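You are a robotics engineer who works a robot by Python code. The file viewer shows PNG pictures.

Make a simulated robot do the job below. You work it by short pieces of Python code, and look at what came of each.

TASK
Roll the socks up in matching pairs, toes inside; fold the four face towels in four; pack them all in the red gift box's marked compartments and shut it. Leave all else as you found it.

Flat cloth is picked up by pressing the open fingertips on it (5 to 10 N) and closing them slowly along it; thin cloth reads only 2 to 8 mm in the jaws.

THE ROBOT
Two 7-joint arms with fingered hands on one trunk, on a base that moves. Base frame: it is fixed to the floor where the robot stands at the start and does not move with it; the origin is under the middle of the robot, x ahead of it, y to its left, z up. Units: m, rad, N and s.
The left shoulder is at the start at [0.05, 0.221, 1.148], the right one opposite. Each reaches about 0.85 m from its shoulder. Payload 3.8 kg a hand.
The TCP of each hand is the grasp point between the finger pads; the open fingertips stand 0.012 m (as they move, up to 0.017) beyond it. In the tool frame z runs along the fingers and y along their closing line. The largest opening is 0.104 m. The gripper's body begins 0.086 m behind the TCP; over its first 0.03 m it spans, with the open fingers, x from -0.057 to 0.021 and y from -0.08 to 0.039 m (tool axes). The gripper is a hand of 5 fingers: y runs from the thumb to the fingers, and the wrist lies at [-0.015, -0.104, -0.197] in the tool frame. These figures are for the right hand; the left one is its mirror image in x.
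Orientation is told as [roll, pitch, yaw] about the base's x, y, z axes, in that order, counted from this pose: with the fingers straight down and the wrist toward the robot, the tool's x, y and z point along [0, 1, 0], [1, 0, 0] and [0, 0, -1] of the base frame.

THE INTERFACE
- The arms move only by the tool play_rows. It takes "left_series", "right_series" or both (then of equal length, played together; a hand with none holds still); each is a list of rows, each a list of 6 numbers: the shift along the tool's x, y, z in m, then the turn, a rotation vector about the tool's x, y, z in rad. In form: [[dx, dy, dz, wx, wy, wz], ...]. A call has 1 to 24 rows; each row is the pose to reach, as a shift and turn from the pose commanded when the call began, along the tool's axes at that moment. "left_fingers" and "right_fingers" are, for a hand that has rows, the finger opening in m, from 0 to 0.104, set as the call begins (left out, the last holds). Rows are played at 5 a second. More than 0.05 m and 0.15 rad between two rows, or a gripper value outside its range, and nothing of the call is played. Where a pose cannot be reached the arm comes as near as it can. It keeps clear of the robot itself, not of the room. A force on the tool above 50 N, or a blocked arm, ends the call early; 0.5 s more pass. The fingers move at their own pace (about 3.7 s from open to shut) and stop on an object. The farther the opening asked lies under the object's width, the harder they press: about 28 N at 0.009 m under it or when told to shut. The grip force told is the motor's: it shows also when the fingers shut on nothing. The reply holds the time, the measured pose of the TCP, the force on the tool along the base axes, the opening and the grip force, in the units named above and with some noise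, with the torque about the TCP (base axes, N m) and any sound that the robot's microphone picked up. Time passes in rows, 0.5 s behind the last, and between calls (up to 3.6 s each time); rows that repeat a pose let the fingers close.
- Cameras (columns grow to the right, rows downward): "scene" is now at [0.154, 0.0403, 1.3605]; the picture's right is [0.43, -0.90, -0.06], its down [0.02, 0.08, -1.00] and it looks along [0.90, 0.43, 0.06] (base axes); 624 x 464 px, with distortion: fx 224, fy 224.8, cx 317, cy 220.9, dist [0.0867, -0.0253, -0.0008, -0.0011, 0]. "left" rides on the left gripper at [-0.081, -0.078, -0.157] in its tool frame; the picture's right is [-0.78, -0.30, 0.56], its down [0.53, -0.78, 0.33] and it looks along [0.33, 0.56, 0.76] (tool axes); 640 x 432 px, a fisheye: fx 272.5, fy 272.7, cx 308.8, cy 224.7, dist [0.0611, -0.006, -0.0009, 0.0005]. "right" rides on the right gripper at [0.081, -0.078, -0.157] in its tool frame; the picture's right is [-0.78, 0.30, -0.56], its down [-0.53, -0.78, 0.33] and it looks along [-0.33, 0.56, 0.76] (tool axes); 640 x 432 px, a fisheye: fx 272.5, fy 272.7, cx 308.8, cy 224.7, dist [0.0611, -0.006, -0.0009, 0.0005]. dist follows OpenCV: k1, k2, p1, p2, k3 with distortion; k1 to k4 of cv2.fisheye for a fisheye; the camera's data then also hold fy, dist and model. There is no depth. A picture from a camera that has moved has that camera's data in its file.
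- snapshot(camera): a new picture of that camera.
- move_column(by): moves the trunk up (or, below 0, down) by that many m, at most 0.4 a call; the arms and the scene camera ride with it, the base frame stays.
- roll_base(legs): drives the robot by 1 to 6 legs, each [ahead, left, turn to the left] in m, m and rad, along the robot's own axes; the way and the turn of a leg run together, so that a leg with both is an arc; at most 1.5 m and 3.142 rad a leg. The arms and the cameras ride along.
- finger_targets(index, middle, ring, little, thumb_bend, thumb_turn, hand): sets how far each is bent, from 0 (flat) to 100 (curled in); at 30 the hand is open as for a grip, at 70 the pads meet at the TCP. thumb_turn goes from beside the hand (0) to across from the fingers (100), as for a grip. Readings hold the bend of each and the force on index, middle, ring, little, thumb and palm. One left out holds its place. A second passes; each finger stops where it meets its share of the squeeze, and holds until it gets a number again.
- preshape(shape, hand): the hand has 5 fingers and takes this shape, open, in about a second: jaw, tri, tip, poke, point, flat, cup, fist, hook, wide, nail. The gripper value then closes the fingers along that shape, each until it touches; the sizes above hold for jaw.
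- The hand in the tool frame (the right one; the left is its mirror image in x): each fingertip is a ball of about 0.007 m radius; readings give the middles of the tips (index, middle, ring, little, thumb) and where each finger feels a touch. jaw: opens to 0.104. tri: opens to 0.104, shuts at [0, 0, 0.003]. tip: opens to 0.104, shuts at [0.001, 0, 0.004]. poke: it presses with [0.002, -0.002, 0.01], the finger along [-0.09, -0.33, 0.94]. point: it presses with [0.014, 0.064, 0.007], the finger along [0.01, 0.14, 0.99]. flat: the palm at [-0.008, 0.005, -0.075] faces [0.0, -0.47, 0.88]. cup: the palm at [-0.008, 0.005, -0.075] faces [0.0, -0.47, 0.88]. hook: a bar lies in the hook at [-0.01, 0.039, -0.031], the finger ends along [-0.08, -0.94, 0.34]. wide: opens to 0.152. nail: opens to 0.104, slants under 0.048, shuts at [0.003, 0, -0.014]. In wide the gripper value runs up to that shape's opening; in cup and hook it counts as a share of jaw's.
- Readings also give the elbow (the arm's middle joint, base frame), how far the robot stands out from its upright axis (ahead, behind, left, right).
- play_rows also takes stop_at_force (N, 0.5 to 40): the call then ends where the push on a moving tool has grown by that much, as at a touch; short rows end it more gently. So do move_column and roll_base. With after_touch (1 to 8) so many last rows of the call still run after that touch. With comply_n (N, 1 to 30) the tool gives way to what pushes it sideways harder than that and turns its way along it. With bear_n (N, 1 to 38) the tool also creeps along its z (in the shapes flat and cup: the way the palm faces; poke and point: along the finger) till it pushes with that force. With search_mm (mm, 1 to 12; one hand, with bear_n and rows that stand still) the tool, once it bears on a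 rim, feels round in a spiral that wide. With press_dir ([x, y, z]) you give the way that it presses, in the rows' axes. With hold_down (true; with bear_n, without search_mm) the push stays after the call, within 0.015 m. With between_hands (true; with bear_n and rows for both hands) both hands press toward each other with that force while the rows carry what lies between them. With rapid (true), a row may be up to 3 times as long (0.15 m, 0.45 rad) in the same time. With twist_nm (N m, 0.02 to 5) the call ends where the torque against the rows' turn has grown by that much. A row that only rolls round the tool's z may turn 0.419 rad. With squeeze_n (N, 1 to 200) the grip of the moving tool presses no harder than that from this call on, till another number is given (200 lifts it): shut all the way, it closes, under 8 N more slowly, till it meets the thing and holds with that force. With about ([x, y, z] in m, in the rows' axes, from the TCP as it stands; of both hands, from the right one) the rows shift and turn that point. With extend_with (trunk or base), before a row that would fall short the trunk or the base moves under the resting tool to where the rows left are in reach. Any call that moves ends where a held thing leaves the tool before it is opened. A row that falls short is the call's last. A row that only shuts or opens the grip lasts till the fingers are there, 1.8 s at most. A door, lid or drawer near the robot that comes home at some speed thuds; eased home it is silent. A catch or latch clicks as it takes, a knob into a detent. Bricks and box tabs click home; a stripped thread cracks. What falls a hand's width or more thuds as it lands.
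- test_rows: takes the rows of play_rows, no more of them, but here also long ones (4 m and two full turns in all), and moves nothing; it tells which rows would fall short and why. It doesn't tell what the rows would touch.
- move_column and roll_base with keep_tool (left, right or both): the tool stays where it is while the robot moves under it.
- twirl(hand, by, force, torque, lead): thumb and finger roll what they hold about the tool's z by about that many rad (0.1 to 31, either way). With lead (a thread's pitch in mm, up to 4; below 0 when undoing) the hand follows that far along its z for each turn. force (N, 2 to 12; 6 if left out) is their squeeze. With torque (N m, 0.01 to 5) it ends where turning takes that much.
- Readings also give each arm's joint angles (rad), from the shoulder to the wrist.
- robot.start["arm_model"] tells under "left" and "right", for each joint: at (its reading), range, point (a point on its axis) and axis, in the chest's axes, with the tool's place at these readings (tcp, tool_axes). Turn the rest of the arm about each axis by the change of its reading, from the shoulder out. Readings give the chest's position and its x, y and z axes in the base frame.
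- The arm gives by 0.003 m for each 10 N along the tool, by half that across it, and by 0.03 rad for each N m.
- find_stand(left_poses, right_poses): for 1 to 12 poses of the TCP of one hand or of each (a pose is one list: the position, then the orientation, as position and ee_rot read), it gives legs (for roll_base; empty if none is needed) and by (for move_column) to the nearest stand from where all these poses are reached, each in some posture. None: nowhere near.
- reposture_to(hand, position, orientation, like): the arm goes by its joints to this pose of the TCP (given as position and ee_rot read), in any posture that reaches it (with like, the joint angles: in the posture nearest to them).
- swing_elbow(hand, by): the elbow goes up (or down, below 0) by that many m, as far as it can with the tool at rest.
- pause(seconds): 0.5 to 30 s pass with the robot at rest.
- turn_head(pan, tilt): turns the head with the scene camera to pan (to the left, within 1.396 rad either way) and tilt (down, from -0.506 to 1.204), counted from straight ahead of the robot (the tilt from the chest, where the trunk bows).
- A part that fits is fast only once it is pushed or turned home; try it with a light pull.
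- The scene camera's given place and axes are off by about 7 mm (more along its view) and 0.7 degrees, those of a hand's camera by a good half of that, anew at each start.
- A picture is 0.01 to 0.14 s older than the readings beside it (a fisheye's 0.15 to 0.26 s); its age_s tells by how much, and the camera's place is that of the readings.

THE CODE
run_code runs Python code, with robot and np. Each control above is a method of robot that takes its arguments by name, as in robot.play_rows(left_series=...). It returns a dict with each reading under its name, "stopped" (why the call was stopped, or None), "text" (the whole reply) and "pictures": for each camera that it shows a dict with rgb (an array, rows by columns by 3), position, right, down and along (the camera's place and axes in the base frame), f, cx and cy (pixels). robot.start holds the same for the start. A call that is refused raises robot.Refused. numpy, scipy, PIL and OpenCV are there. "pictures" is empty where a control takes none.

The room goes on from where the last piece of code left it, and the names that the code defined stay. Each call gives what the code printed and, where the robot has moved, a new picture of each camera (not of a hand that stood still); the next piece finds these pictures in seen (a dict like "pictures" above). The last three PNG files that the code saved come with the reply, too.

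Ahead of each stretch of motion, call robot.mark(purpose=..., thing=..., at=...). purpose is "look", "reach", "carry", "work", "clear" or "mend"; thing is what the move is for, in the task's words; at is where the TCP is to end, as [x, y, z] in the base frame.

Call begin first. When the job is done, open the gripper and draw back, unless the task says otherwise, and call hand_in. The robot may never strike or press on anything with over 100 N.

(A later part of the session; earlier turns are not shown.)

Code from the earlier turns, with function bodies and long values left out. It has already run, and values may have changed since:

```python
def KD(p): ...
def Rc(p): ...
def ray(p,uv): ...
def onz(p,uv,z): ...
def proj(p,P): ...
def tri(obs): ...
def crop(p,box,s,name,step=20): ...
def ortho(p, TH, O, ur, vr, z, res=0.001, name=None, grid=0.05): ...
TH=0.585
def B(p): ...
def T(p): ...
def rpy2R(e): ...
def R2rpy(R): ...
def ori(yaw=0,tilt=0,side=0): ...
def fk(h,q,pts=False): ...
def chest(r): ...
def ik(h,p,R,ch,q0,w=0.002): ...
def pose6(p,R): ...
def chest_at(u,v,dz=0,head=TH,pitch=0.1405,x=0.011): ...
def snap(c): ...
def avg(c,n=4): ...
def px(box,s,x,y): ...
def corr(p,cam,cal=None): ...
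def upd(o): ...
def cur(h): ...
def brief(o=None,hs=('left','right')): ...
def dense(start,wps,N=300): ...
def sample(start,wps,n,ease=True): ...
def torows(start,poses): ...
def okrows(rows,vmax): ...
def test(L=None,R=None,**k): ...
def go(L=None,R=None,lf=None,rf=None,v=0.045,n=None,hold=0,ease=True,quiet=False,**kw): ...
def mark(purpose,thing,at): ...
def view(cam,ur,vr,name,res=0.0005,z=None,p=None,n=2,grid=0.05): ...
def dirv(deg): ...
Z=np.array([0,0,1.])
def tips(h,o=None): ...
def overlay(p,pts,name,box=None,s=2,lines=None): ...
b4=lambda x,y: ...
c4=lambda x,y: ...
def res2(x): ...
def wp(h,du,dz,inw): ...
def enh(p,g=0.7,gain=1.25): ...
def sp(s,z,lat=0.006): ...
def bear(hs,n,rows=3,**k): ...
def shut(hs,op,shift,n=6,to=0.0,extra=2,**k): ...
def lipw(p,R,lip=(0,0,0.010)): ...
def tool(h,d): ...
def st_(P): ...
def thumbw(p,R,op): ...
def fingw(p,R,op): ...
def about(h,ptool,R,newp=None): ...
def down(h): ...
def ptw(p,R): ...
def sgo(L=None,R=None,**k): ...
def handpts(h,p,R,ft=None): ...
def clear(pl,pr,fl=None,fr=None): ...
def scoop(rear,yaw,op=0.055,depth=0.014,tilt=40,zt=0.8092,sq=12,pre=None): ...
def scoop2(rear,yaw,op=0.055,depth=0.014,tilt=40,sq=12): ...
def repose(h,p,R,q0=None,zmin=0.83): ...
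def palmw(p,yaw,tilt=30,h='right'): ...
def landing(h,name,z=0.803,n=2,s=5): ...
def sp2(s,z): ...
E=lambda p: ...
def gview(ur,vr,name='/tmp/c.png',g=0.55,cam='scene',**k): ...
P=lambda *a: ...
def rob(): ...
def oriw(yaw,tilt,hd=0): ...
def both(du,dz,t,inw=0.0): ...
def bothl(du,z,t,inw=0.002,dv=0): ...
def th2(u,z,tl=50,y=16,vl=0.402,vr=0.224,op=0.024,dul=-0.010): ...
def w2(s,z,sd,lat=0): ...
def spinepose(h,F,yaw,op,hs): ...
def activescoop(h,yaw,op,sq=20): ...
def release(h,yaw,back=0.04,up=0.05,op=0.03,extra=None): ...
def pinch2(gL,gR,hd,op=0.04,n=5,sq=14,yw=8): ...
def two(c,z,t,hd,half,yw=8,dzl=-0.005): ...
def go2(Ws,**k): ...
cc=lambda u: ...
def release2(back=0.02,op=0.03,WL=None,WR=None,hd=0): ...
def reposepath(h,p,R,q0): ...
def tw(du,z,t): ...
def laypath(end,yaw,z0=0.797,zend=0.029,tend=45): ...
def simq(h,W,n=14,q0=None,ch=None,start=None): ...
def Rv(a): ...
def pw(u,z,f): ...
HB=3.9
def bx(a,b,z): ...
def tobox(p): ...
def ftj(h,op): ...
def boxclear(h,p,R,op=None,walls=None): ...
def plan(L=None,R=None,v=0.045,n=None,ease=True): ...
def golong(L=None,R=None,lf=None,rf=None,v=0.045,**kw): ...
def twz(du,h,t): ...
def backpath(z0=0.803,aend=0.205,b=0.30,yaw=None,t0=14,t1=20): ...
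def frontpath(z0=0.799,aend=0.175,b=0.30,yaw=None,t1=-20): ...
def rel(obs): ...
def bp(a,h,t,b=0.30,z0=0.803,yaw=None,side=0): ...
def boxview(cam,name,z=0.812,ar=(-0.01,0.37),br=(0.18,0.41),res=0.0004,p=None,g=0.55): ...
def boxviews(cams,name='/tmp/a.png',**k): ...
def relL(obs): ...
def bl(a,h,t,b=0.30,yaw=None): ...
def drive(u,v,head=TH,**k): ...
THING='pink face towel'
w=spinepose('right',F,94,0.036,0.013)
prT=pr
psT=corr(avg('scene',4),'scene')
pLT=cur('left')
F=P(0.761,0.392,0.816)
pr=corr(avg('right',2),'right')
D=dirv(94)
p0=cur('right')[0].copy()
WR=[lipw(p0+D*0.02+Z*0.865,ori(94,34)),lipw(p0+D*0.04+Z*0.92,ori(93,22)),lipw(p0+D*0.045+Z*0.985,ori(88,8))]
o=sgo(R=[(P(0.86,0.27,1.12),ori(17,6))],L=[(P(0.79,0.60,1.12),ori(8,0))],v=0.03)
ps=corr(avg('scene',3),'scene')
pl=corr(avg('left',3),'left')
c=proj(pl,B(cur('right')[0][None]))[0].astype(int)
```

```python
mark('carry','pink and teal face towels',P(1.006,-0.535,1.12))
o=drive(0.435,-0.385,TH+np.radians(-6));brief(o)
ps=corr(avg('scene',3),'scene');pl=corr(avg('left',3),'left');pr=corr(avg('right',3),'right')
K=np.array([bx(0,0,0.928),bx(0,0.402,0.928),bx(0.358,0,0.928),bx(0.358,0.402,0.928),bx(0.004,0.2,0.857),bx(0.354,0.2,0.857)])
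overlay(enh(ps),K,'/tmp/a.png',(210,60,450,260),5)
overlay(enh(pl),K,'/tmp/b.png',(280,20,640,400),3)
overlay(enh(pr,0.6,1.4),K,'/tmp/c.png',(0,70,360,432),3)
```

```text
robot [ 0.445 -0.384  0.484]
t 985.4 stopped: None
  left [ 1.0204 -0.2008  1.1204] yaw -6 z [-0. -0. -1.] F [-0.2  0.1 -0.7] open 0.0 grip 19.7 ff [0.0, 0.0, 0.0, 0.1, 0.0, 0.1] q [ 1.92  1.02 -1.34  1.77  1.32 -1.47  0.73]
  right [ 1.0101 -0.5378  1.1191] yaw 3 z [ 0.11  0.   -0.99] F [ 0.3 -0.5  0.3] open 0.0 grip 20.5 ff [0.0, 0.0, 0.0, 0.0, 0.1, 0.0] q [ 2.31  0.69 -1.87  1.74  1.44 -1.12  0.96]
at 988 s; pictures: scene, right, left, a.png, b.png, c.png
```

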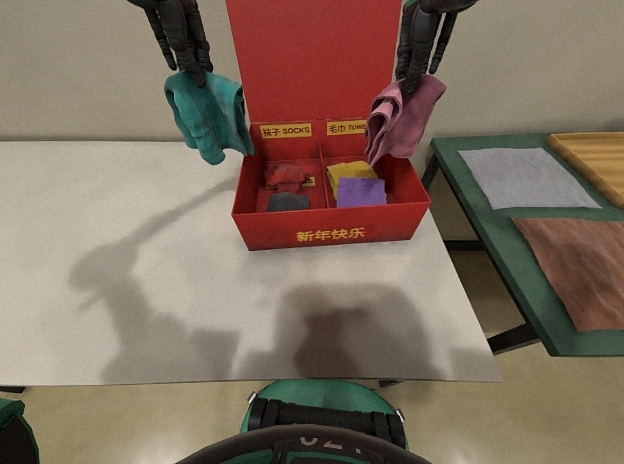

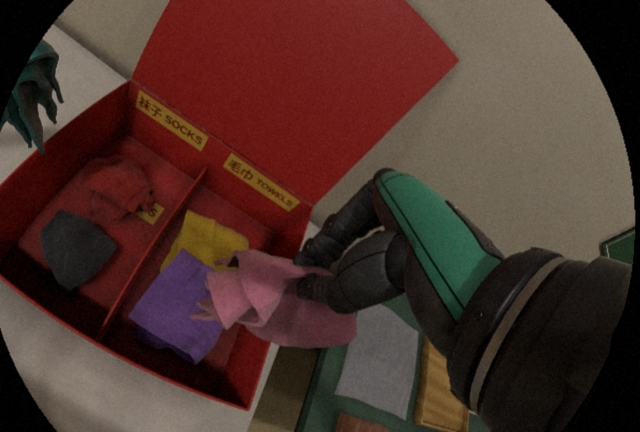

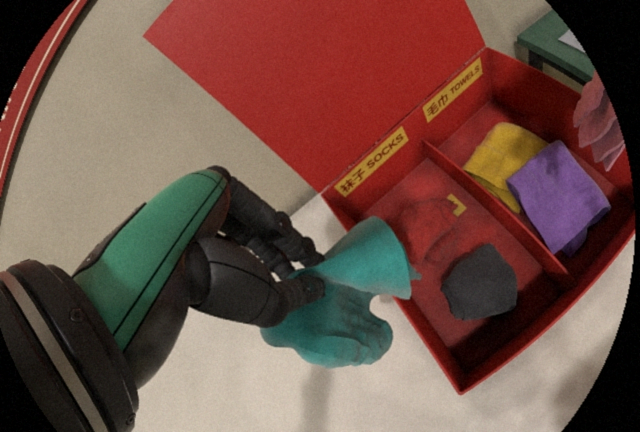

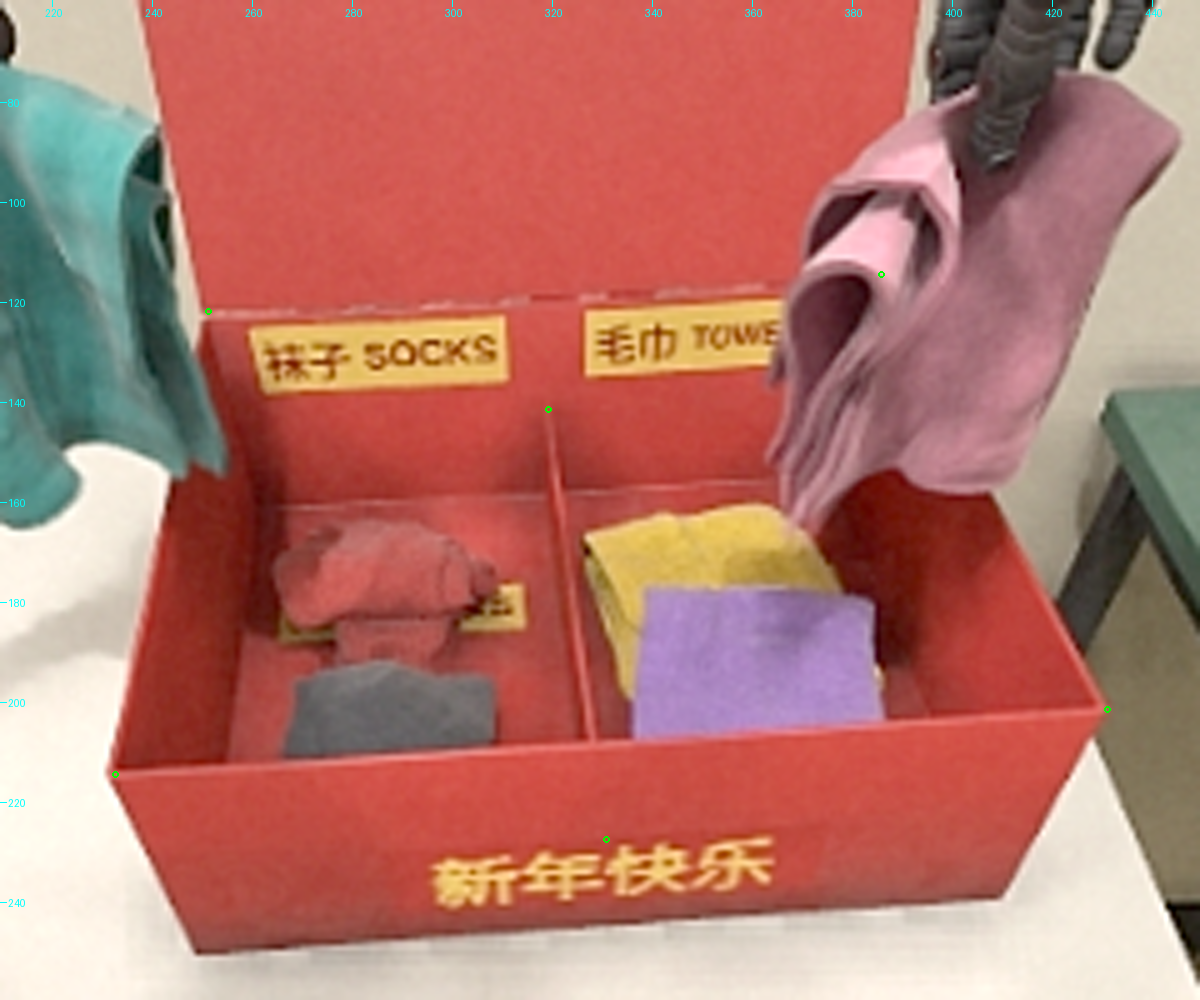

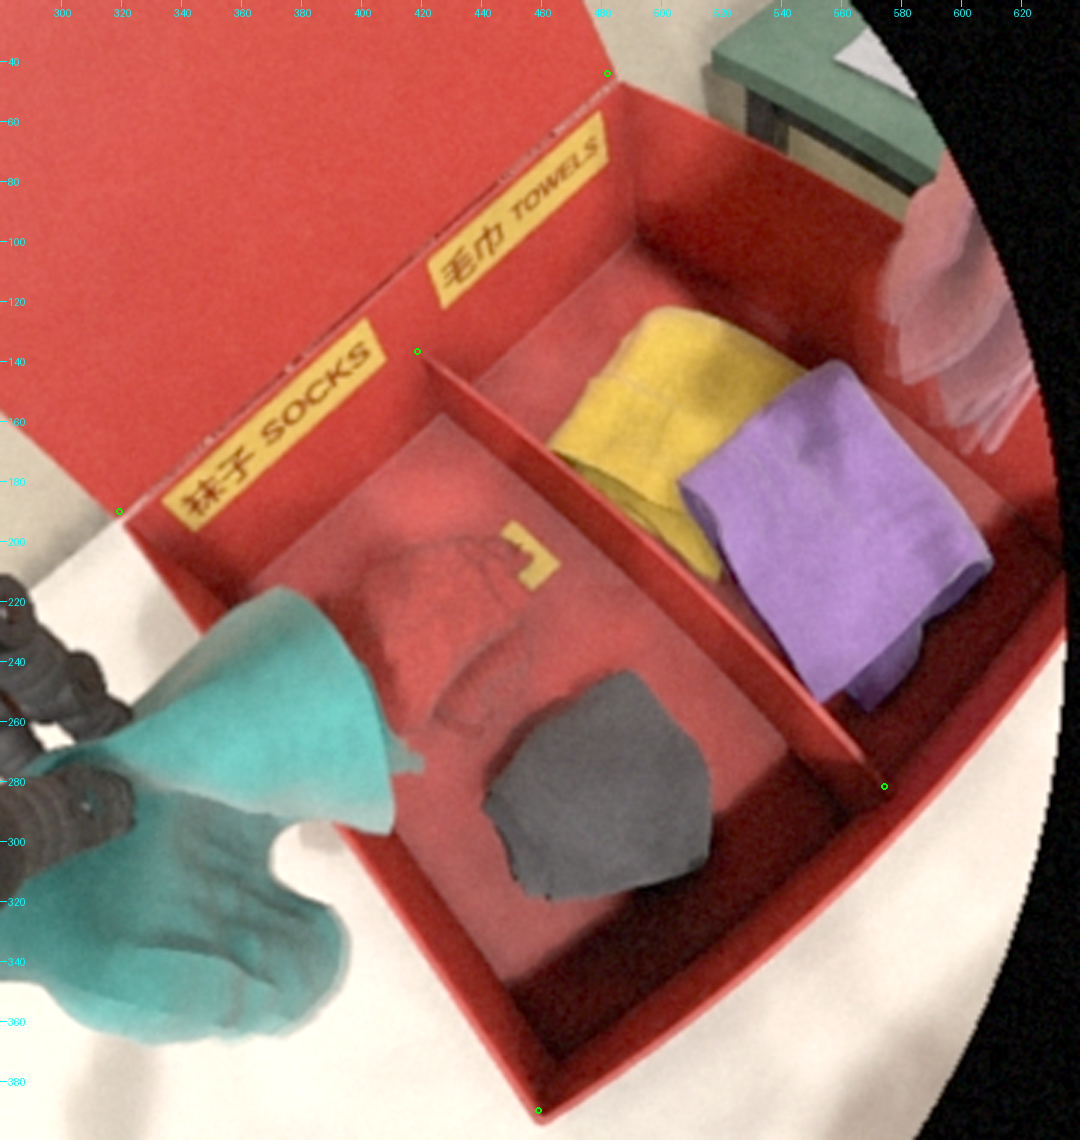

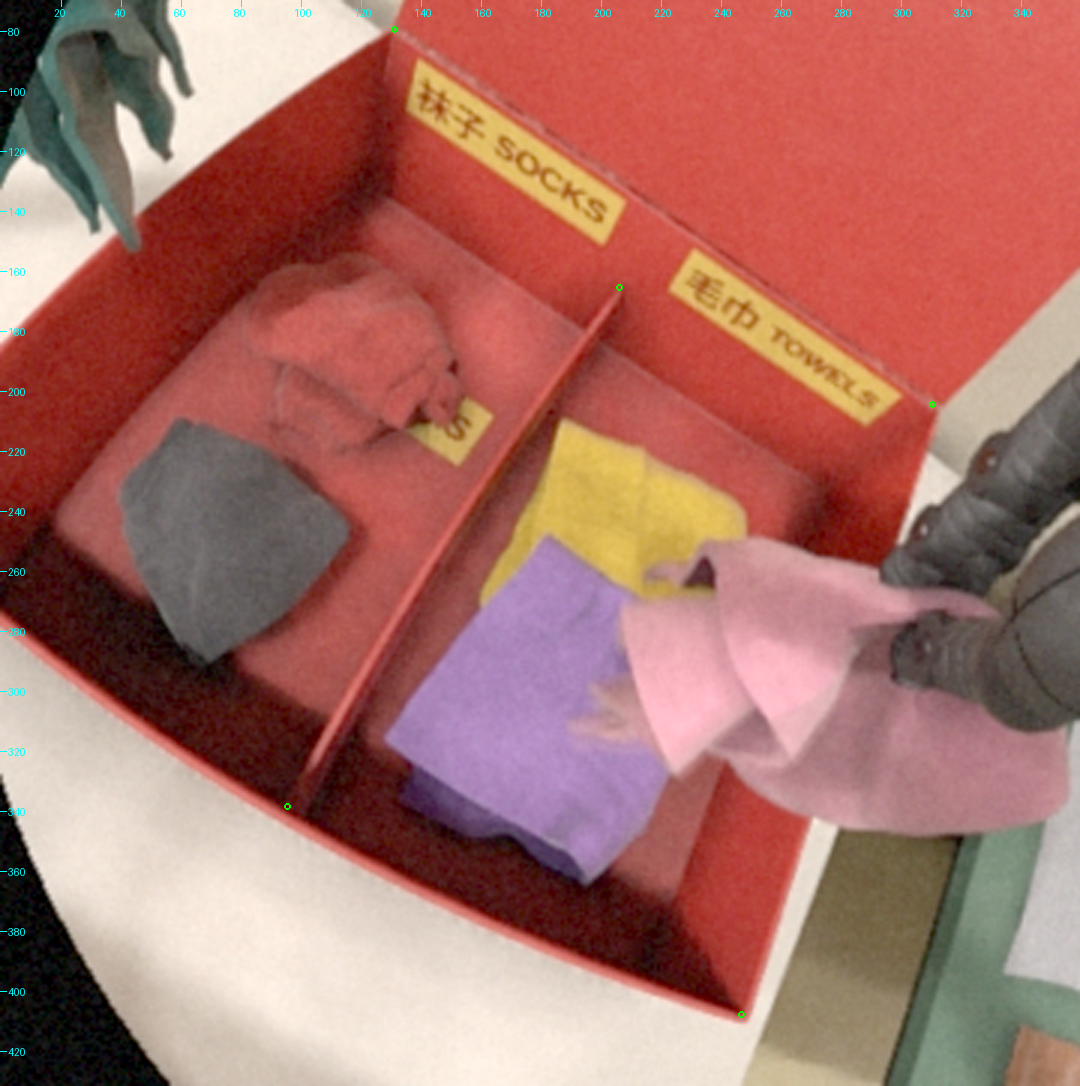

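```python
ps=corr(avg('scene',5),'scene');pl=corr(avg('left',6),'left');pr=corr(avg('right',5),'right')
crop(enh(pl,0.5,1.3),(480,100,640,280),6,'/tmp/a.png',step=10);crop(enh(ps),(345,60,455,180),8,'/tmp/b.png',step=10);crop(enh(pr,0.6,1.4),(170,230,370,360),5,'/tmp/c.png',step=10)
def relh(h,obs):
    X,e=tri([(p,np.array([uv],float)) for p,uv in obs]);p0,R0=cur(h);d=R0.T@(X-B(p0));return d.round(3),round(float(np.linalg.norm(d)),3),e
print('teal L1',relh('left',[(pr,(31,147)),(ps,(246,155))]))
print('teal L2',relh('left',[(pr,(45,153)),(ps,(255,154))]))
for n,uv in [('L1',(421,125)),('L2',(426,134)),('L3',(432,141)),('L4',(453,132))]:
    uv2={'L1':(31,147),'L2':(45,153),'L3':(56,123),'L4':(63,101)}[n]
    # both views in the left tool frame
    def tl(p,pose):
        q=dict(p);R0=pose[1];q['position']=R0.T@(np.array(p['position'])-B(pose[0]))
        for k in ('right','down','along'): q[k]=R0.T@np.array(p[k])
        return q
    X,e=tri([(tl(prT,pLT),np.array([uv],float)),(tl(pr,cur('left')),np.array([uv2],float))]);print(n,X.round(3),np.linalg.norm(X).round(3),e)
```

```text
teal L1 (array([-0.035, -0.004,  0.145]), 0.15, [0.0002, 0.0002])
teal L2 (array([-0.052,  0.005,  0.148]), 0.157, [0.0003, 0.0003])
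L1 [-0.045 -0.007  0.134] 0.142 [0.0009, 0.0009]
L2 [-0.061  0.001  0.136] 0.149 [0.0004, 0.0004]
L3 [-0.028  0.037  0.14 ] 0.148 [0.0002, 0.0002]
L4 [-0.034  0.045  0.105] 0.119 [0.0001, 0.0001]
at 989 s; pictures: a.png, b.png, c.png
```

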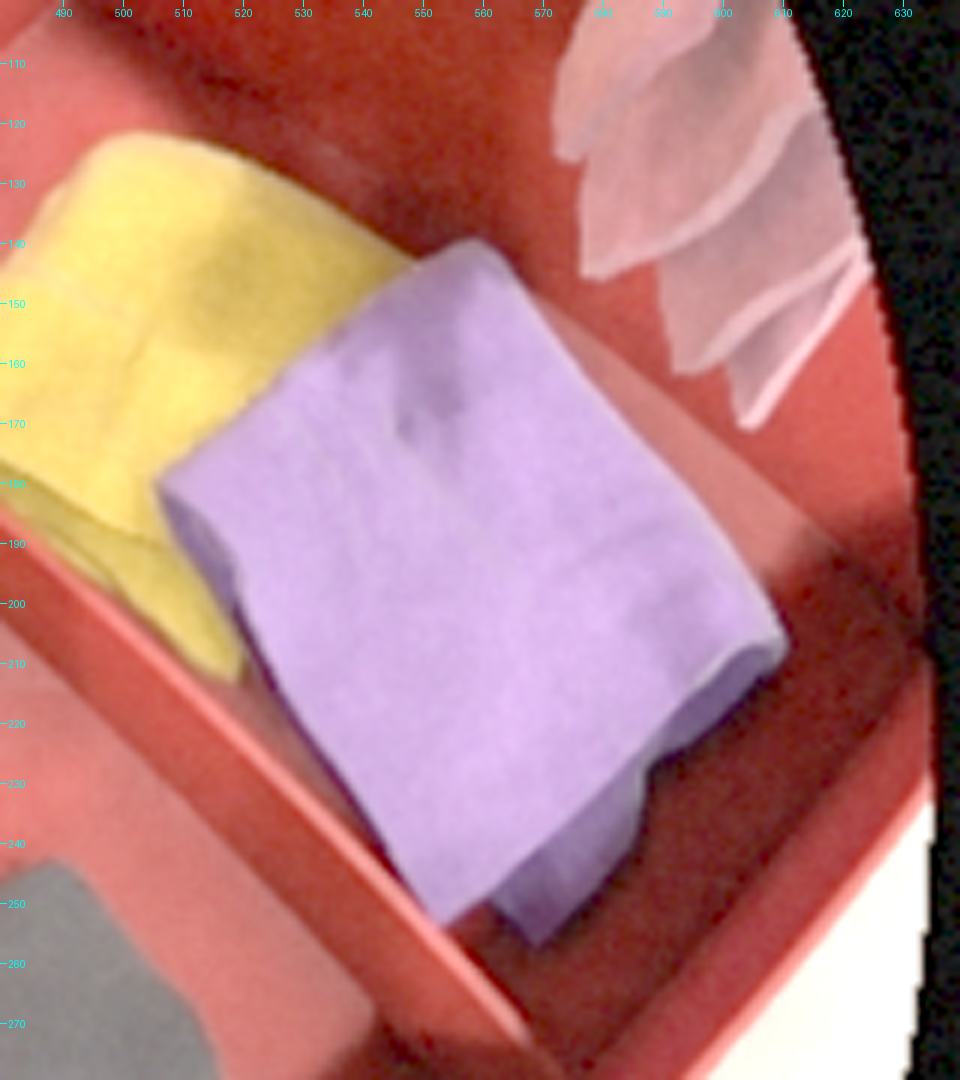

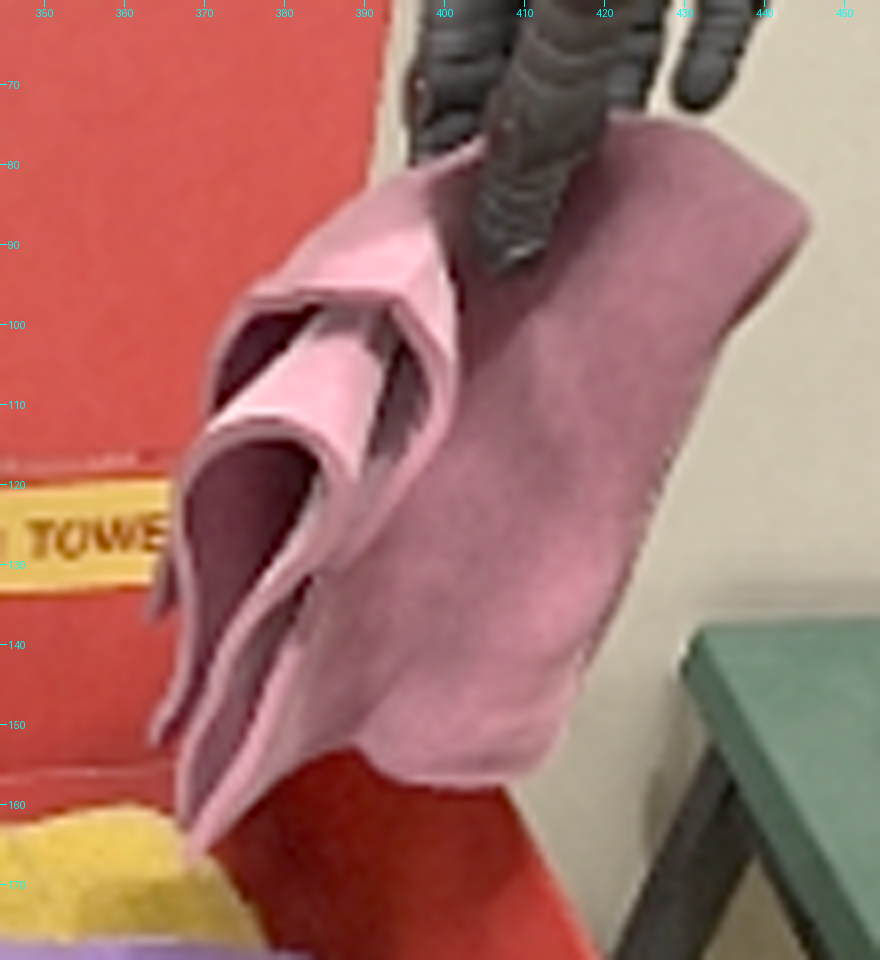

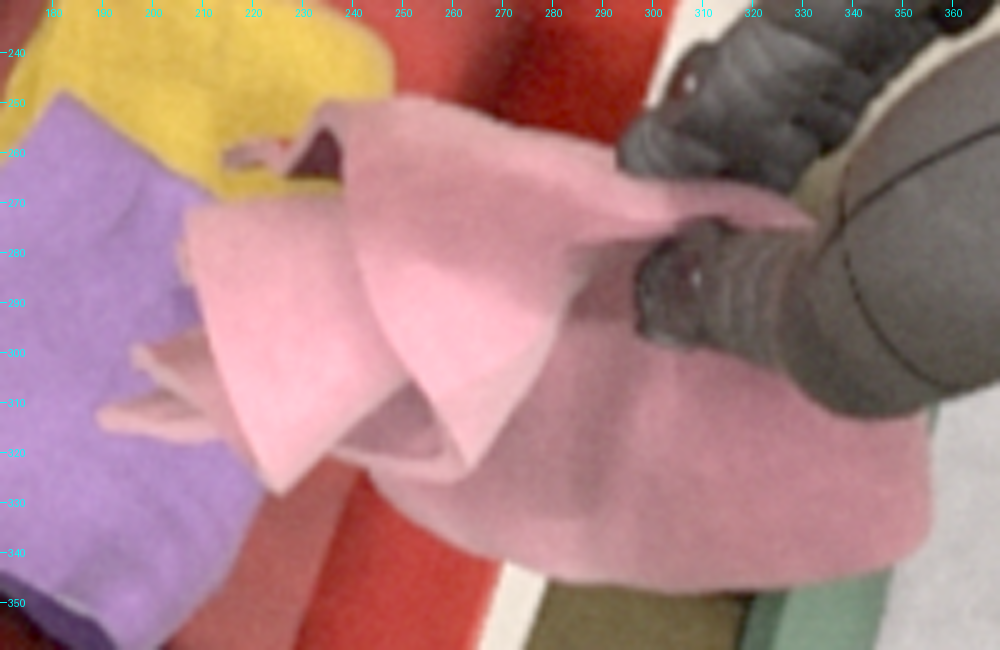

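```python
print('L1',relh('right',[(ps,(369,167)),(pl,(604,171)),(pr,(189,312))]))
print('L2',relh('right',[(ps,(367,163)),(pl,(593,161)),(pr,(196,300))]))
print('L3',relh('right',[(ps,(363,152)),(pl,(578,146))]))
print('L4',relh('right',[(ps,(363,136)),(pl,(574,126)),(pr,(214,261))]))
print('inner loop',relh('right',[(ps,(383,113)),(pr,(225,328))]))
print('closed top',relh('right',[(ps,(445,87)),(pr,(355,335))]))
print('closed bottom',relh('right',[(ps,(412,157)),(pr,(262,342))]))
for n,a,b,c in [('purple spine L',(339,177),(506,180),(182,248)),('yellow spine L',(326,167),(463,168),(187,210))]:
    X,e=tri([(ps,np.array([a],float)),(pl,np.array([b],float)),(pr,np.array([c],float))]);print(n,tobox(T(X)).round(3),e)
X,e=tri([(ps,np.array([[384,179.]])),(pl,np.array([[559,140.]]))]);print('purple spine R',tobox(T(X)).round(3),e)
W=[bp(0.26,0.27,20),bp(0.318,0.19,28),bp(0.326,0.155,30),bp(0.30,0.125,32),bp(0.26,0.10,33),bp(0.228,0.08,33),bp(0.21,0.068,33)]
print([boxclear('right',*w,0.0) for w in W]);print(simq('right',W,12).round(2));test(R=W)
```

```text
L1 (array([ 0.042, -0.051,  0.146]), 0.16, [0.0013, 0.0034, 0.0026])
L2 (array([ 0.042, -0.035,  0.149]), 0.159, [0.0004, 0.0025, 0.0024])
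L3 (array([ 0.049, -0.013,  0.138]), 0.147, [0.0005, 0.0005])
L4 (array([0.05 , 0.003, 0.111]), 0.122, [0.0012, 0.0031, 0.0028])
inner loop (array([ 0.039, -0.063,  0.02 ]), 0.077, [0.0057, 0.0057])
closed top (array([-0.057, -0.031,  0.004]), 0.065, [0.0027, 0.0027])
closed bottom (array([-0.044, -0.045,  0.132]), 0.146, [0.0005, 0.0005])
purple spine L [[0.186 0.244 0.847]] [0.001, 0.0036, 0.0028]
yellow spine L [[0.264 0.216 0.825]] [0.002, 0.0026, 0.0033]
purple spine R [[0.166 0.366 0.847]] [0.0018, 0.0018]
[(0.065, 5, 11), (0.015, 5, 11), (0.009, 5, 11), (0.037, 5, 11), (0.045, 3, 12), (0.031, 0, 0), (0.014, 0, 0)]
[[ 2.25  0.6  -1.87  1.6   1.39 -1.04  0.95  0.  ]
 [ 2.2   0.52 -1.89  1.48  1.33 -0.96  0.95  0.  ]
 [ 2.14  0.45 -1.9   1.37  1.26 -0.88  0.97  0.  ]
 [ 2.09  0.39 -1.92  1.27  1.2  -0.8   0.99  0.  ]
 [ 2.02  0.33 -1.93  1.17  1.12 -0.71  1.03  0.  ]
 [ 1.94  0.28 -1.95  1.07  1.   -0.62  1.11  0.  ]
 [ 1.85  0.23 -1.96  0.98  0.83 -0.54  1.23  0.  ]
 [ 1.76  0.2  -1.95  0.91  0.65 -0.49  1.36  0.  ]
 [ 1.69  0.3  -1.9   1.08  0.37 -0.57  1.55  0.  ]
 [ 1.65  0.39 -1.88  1.26  0.21 -0.66  1.66  0.  ]
 [ 1.61  0.47 -1.88  1.41  0.1  -0.74  1.73  0.  ]
 [ 1.57  0.53 -1.89  1.53  0.01 -0.81  1.78  0.  ]]
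13 rows: every row is in reach
right fingertips at the last pose, as now bent (base frame): [[1.205, 0.2, 0.869], [1.218, 0.19, 0.87], [1.224, 0.173, 0.872], [1.228, 0.156, 0.882], [1.201, 0.182, 0.86]]
at 989 s; pictures: scene
```

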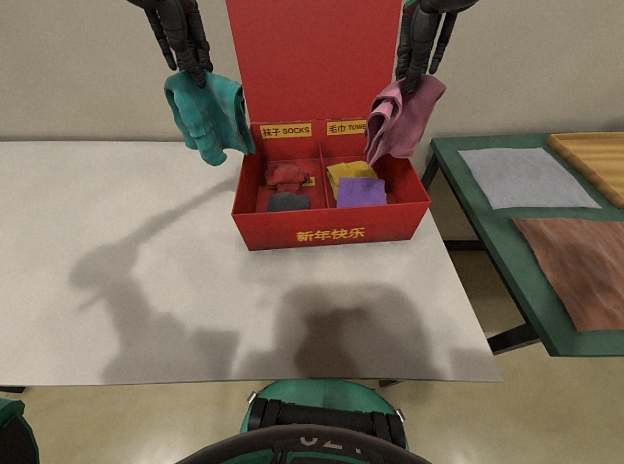

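```python
THING='pink face towel'
W=[bp(0.25,0.265,20),bp(0.31,0.20,36),bp(0.326,0.157,42),bp(0.303,0.127,40),bp(0.262,0.102,36),bp(0.222,0.083,32),bp(0.196,0.072,29)]
cl=[boxclear('right',*w,0.0) for w in W];print(cl);q=simq('right',W,16);print(np.abs(np.diff(q[:,:7],axis=0)).max().round(2),q[:,-1].max())
assert min(c[0] for c in cl)>0.009
mark('carry',THING,W[-1][0])
o=sgo(R=W,v=0.016)
pl=corr(avg('left',3),'left');crop(enh(pl,0.55,1.3),(410,60,640,280),5,'/tmp/b.png')
pr=corr(avg('right',3),'right');crop(enh(pr,0.55,1.4),(200,130,440,360),5,'/tmp/a.png')
```

```text
[(0.075, 5, 11), (0.031, 5, 11), (0.021, 5, 6), (0.04, 1, 6), (0.045, 3, 12), (0.035, 0, 0), (0.028, 0, 0)]
0.26 2.0858184948888523e-05
t 996.6 stopped: None
  right [ 1.0986 -0.5059  0.8754] yaw 4 z [ 0.48  0.03 -0.87] F [ 0.9 -0.4  0.3] open 0.0 grip 19.8 ff [0.1, 0.0, 0.0, 0.0, 0.0, 0.1] q [ 1.66  0.55 -1.94  1.6   0.15 -0.82  1.74]
   > right joints allow a turn about the tool's z of: [2.443, -2.443]
at 997 s; pictures: scene, right, b.png, a.png
```

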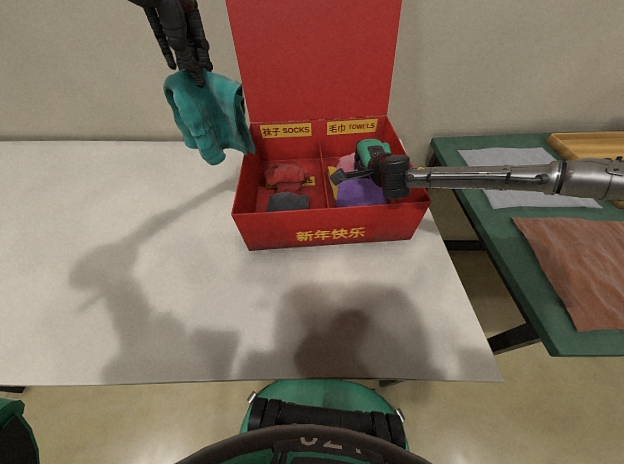

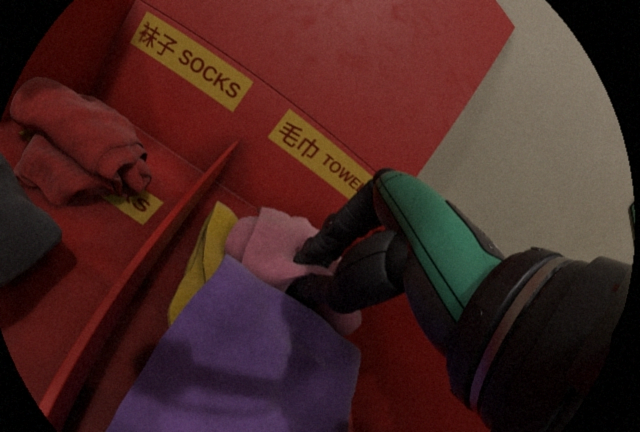

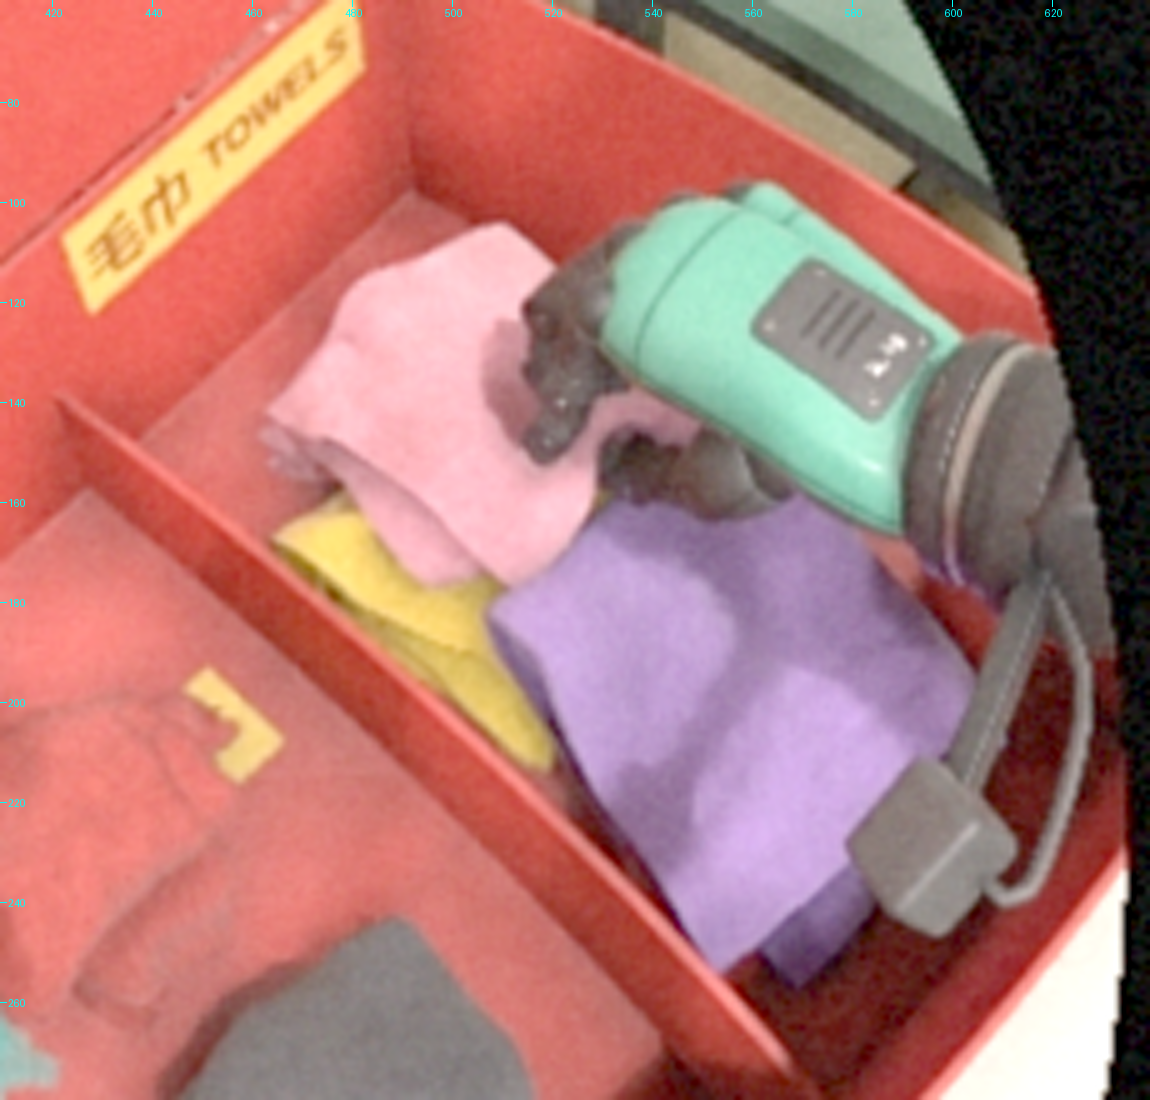

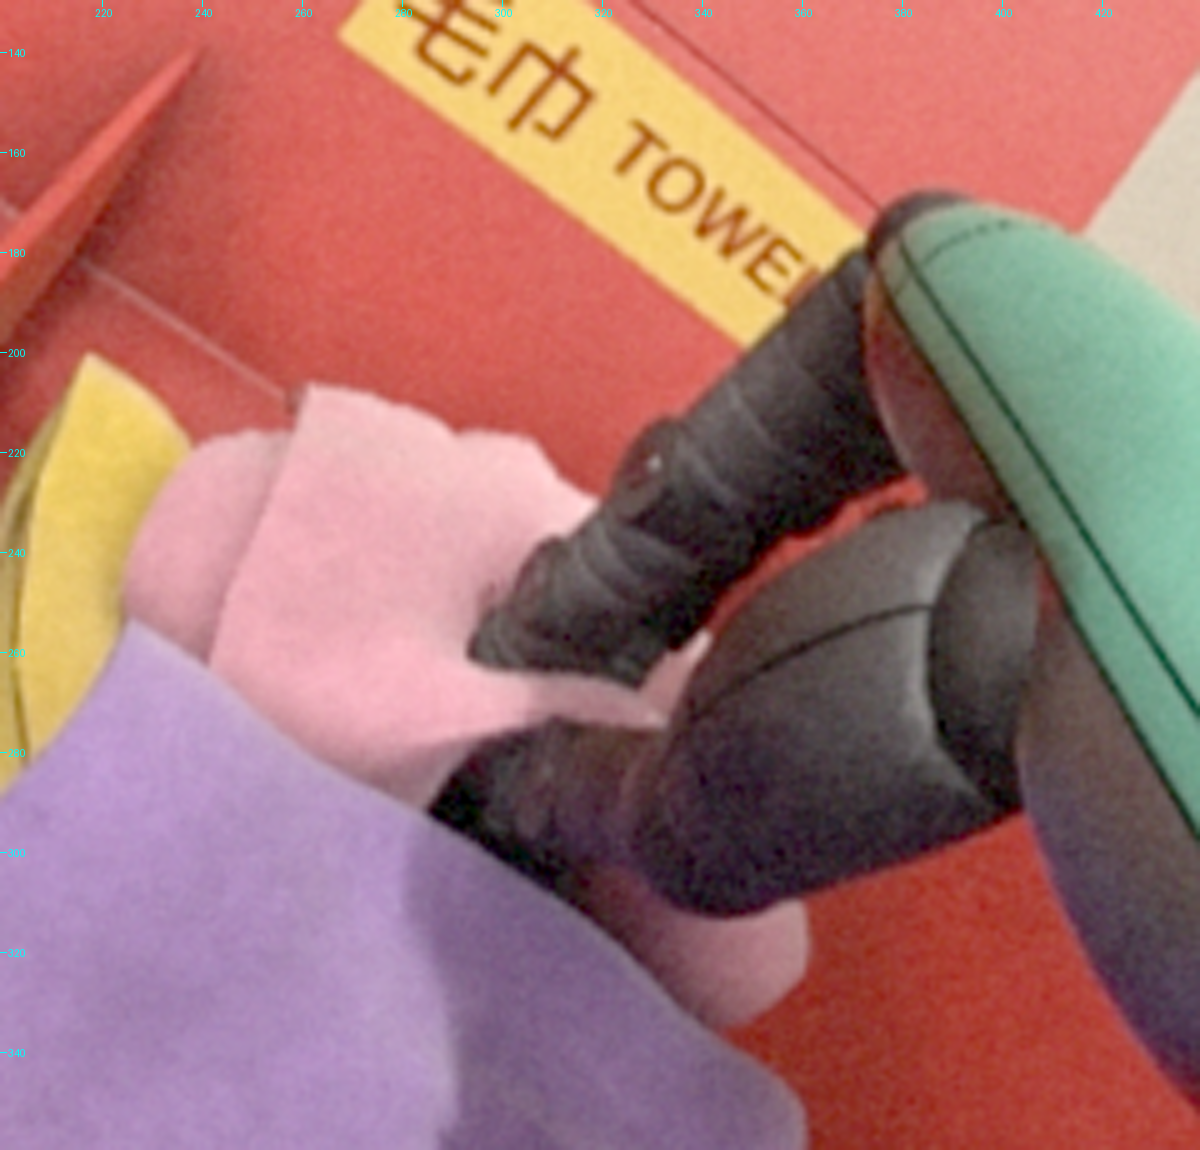

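```python
D=dirv(HB);WR=[(bx(0.13,0.31,0.97),ori(5,15)),(bx(0.03,0.43,1.08),ori(0,4)),(bx(-0.06,0.52,1.10),ori(-5,0))]
mark('clear',THING,WR[-1][0])
go(R=[(tool('right',[0,0.011,0])-D*0.008+Z*0.002,None)],rf=0.03,n=4,quiet=True)
p,R=cur('right')
o=sgo(R=[(p-D*0.018+Z*0.012,ori(HB,27))]+WR,v=0.035)
pl=corr(avg('left',4),'left');crop(enh(pl,0.55,1.3),(410,60,640,280),5,'/tmp/b.png')
boxviews(['right','left','scene'],res=0.0005,z=0.83,g=0.5)
```

```text
t 1001.6 stopped: None
  right [ 0.8583 -0.7429  1.0999] yaw -5 z [ 0.01  0.   -1.  ] F [ 0.6 -0.5  0.5] open 0.0316 grip 0.0 ff [0.0, 0.0, 0.0, 0.0, 0.1, 0.0] q [ 2.35  1.49 -1.76  2.16  1.47 -1.4   0.66]
   > right joints allow a turn about the tool's z of: [2.443, -2.793]
at 1002 s; pictures: scene, right, b.png, a.png
```

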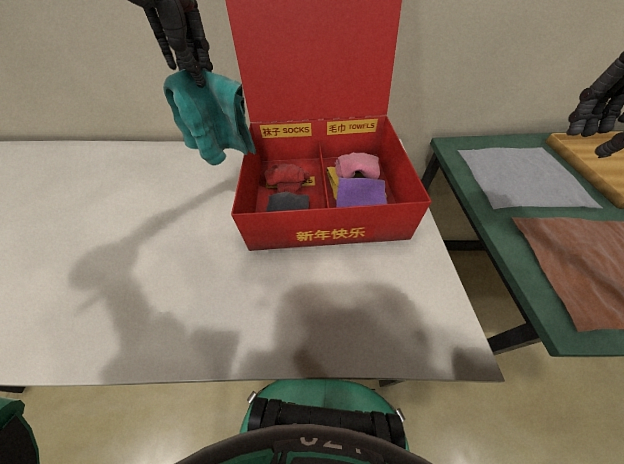

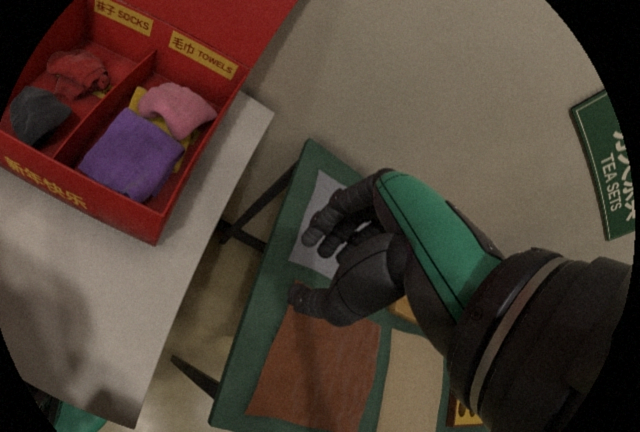

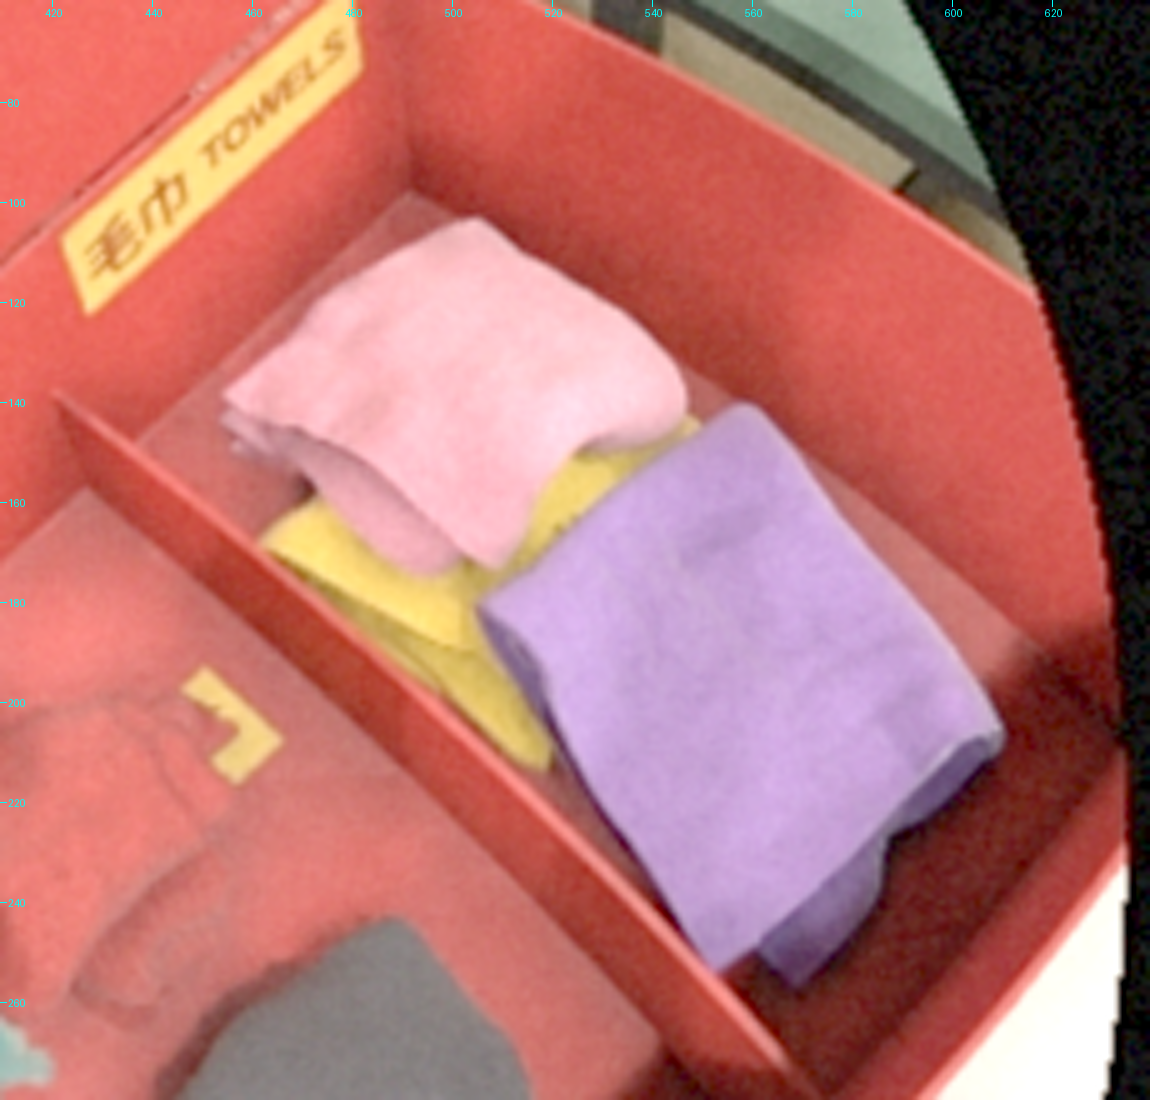

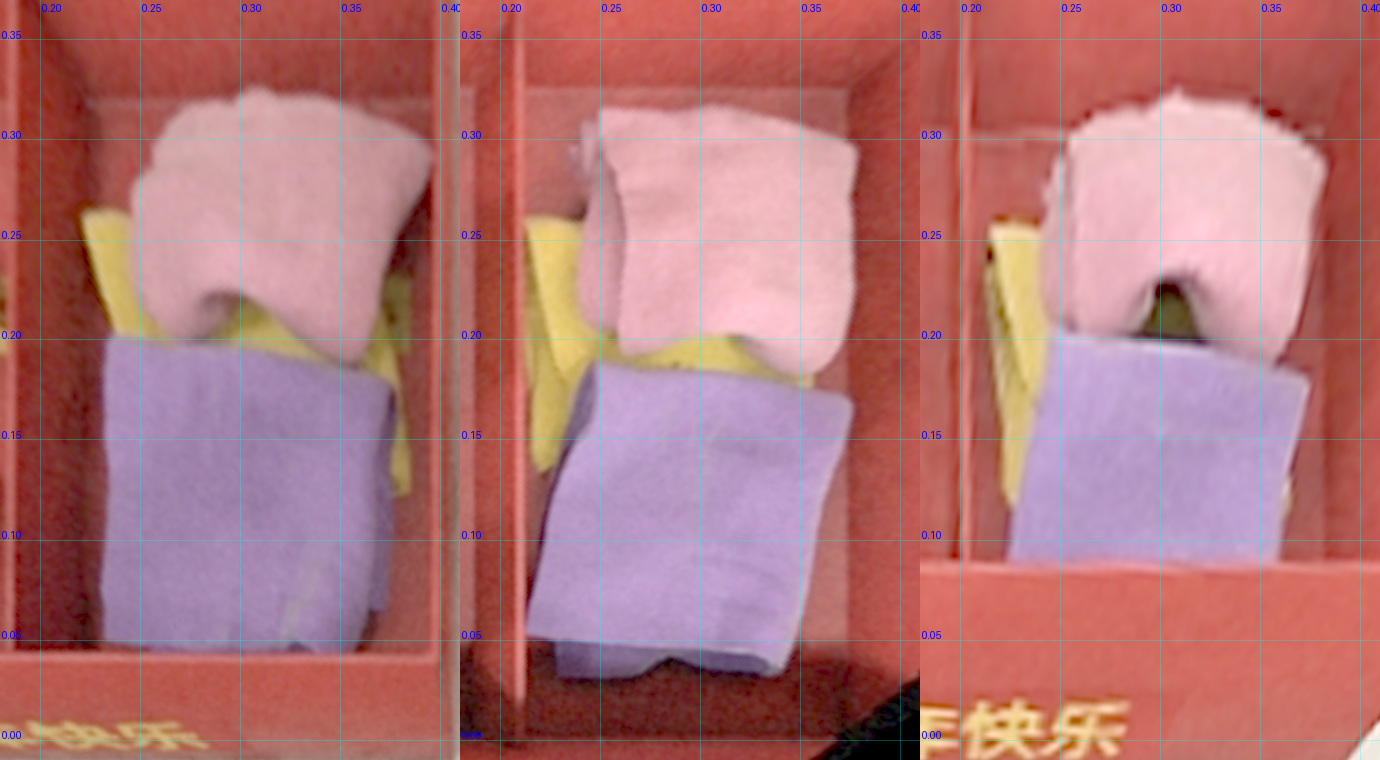

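```python
THING='teal face towel'
W=[(bx(0.16,0.19,1.11),ori(-2,12)),bl(0.19,0.275,24),bl(0.205,0.205,32),bl(0.18,0.17,32),bl(0.142,0.135,29),bl(0.112,0.097,22),bl(0.092,0.066,14)]
cl=[boxclear('left',*w,0.0) for w in W];print(cl,[float(clear(w,cur('right'))[0]) for w in W]);q=simq('left',W,16);print(np.abs(np.diff(q[:,:7],axis=0)).max().round(2),q[:,-1].max(),q[-1].round(2))
assert min(c[0] for c in cl)>0.009
mark('carry',THING,W[-1][0])
o=sgo(L=W,v=0.018)
pl=corr(avg('left',3),'left');crop(enh(pl,0.55,1.3),(210,130,470,380),4,'/tmp/b.png')
pr=corr(avg('right',3),'right');crop(enh(pr,0.55,1.4),(50,50,250,230),5,'/tmp/a.png')
```

```text
[(0.153, 5, 11), (0.139, 5, 11), (0.109, 3, 14), (0.09, 3, 3), (0.066, 0, 0), (0.031, 0, 13), (0.013, 0, 13)] [0.182, 0.11, 0.117, 0.113, 0.112, 0.119, 0.126]
0.15 5.99540311080723e-06 [ 1.57  0.13 -1.76  1.53  0.54 -1.45  1.75  0.  ]
t 1011.2 stopped: None
  left [ 0.995  -0.5135  0.8657] yaw 4 z [ 0.24  0.02 -0.97] F [ 0.1 -0.1  0.1] open 0.0 grip 19.8 ff [0.0, 0.0, 0.1, 0.1, 0.0, 0.1] q [ 1.57  0.13 -1.76  1.54  0.54 -1.46  1.76]
   > left joints allow a turn about the tool's z of: [1.222, -1.222]
at 1011 s; pictures: scene, left, b.png, a.png
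```

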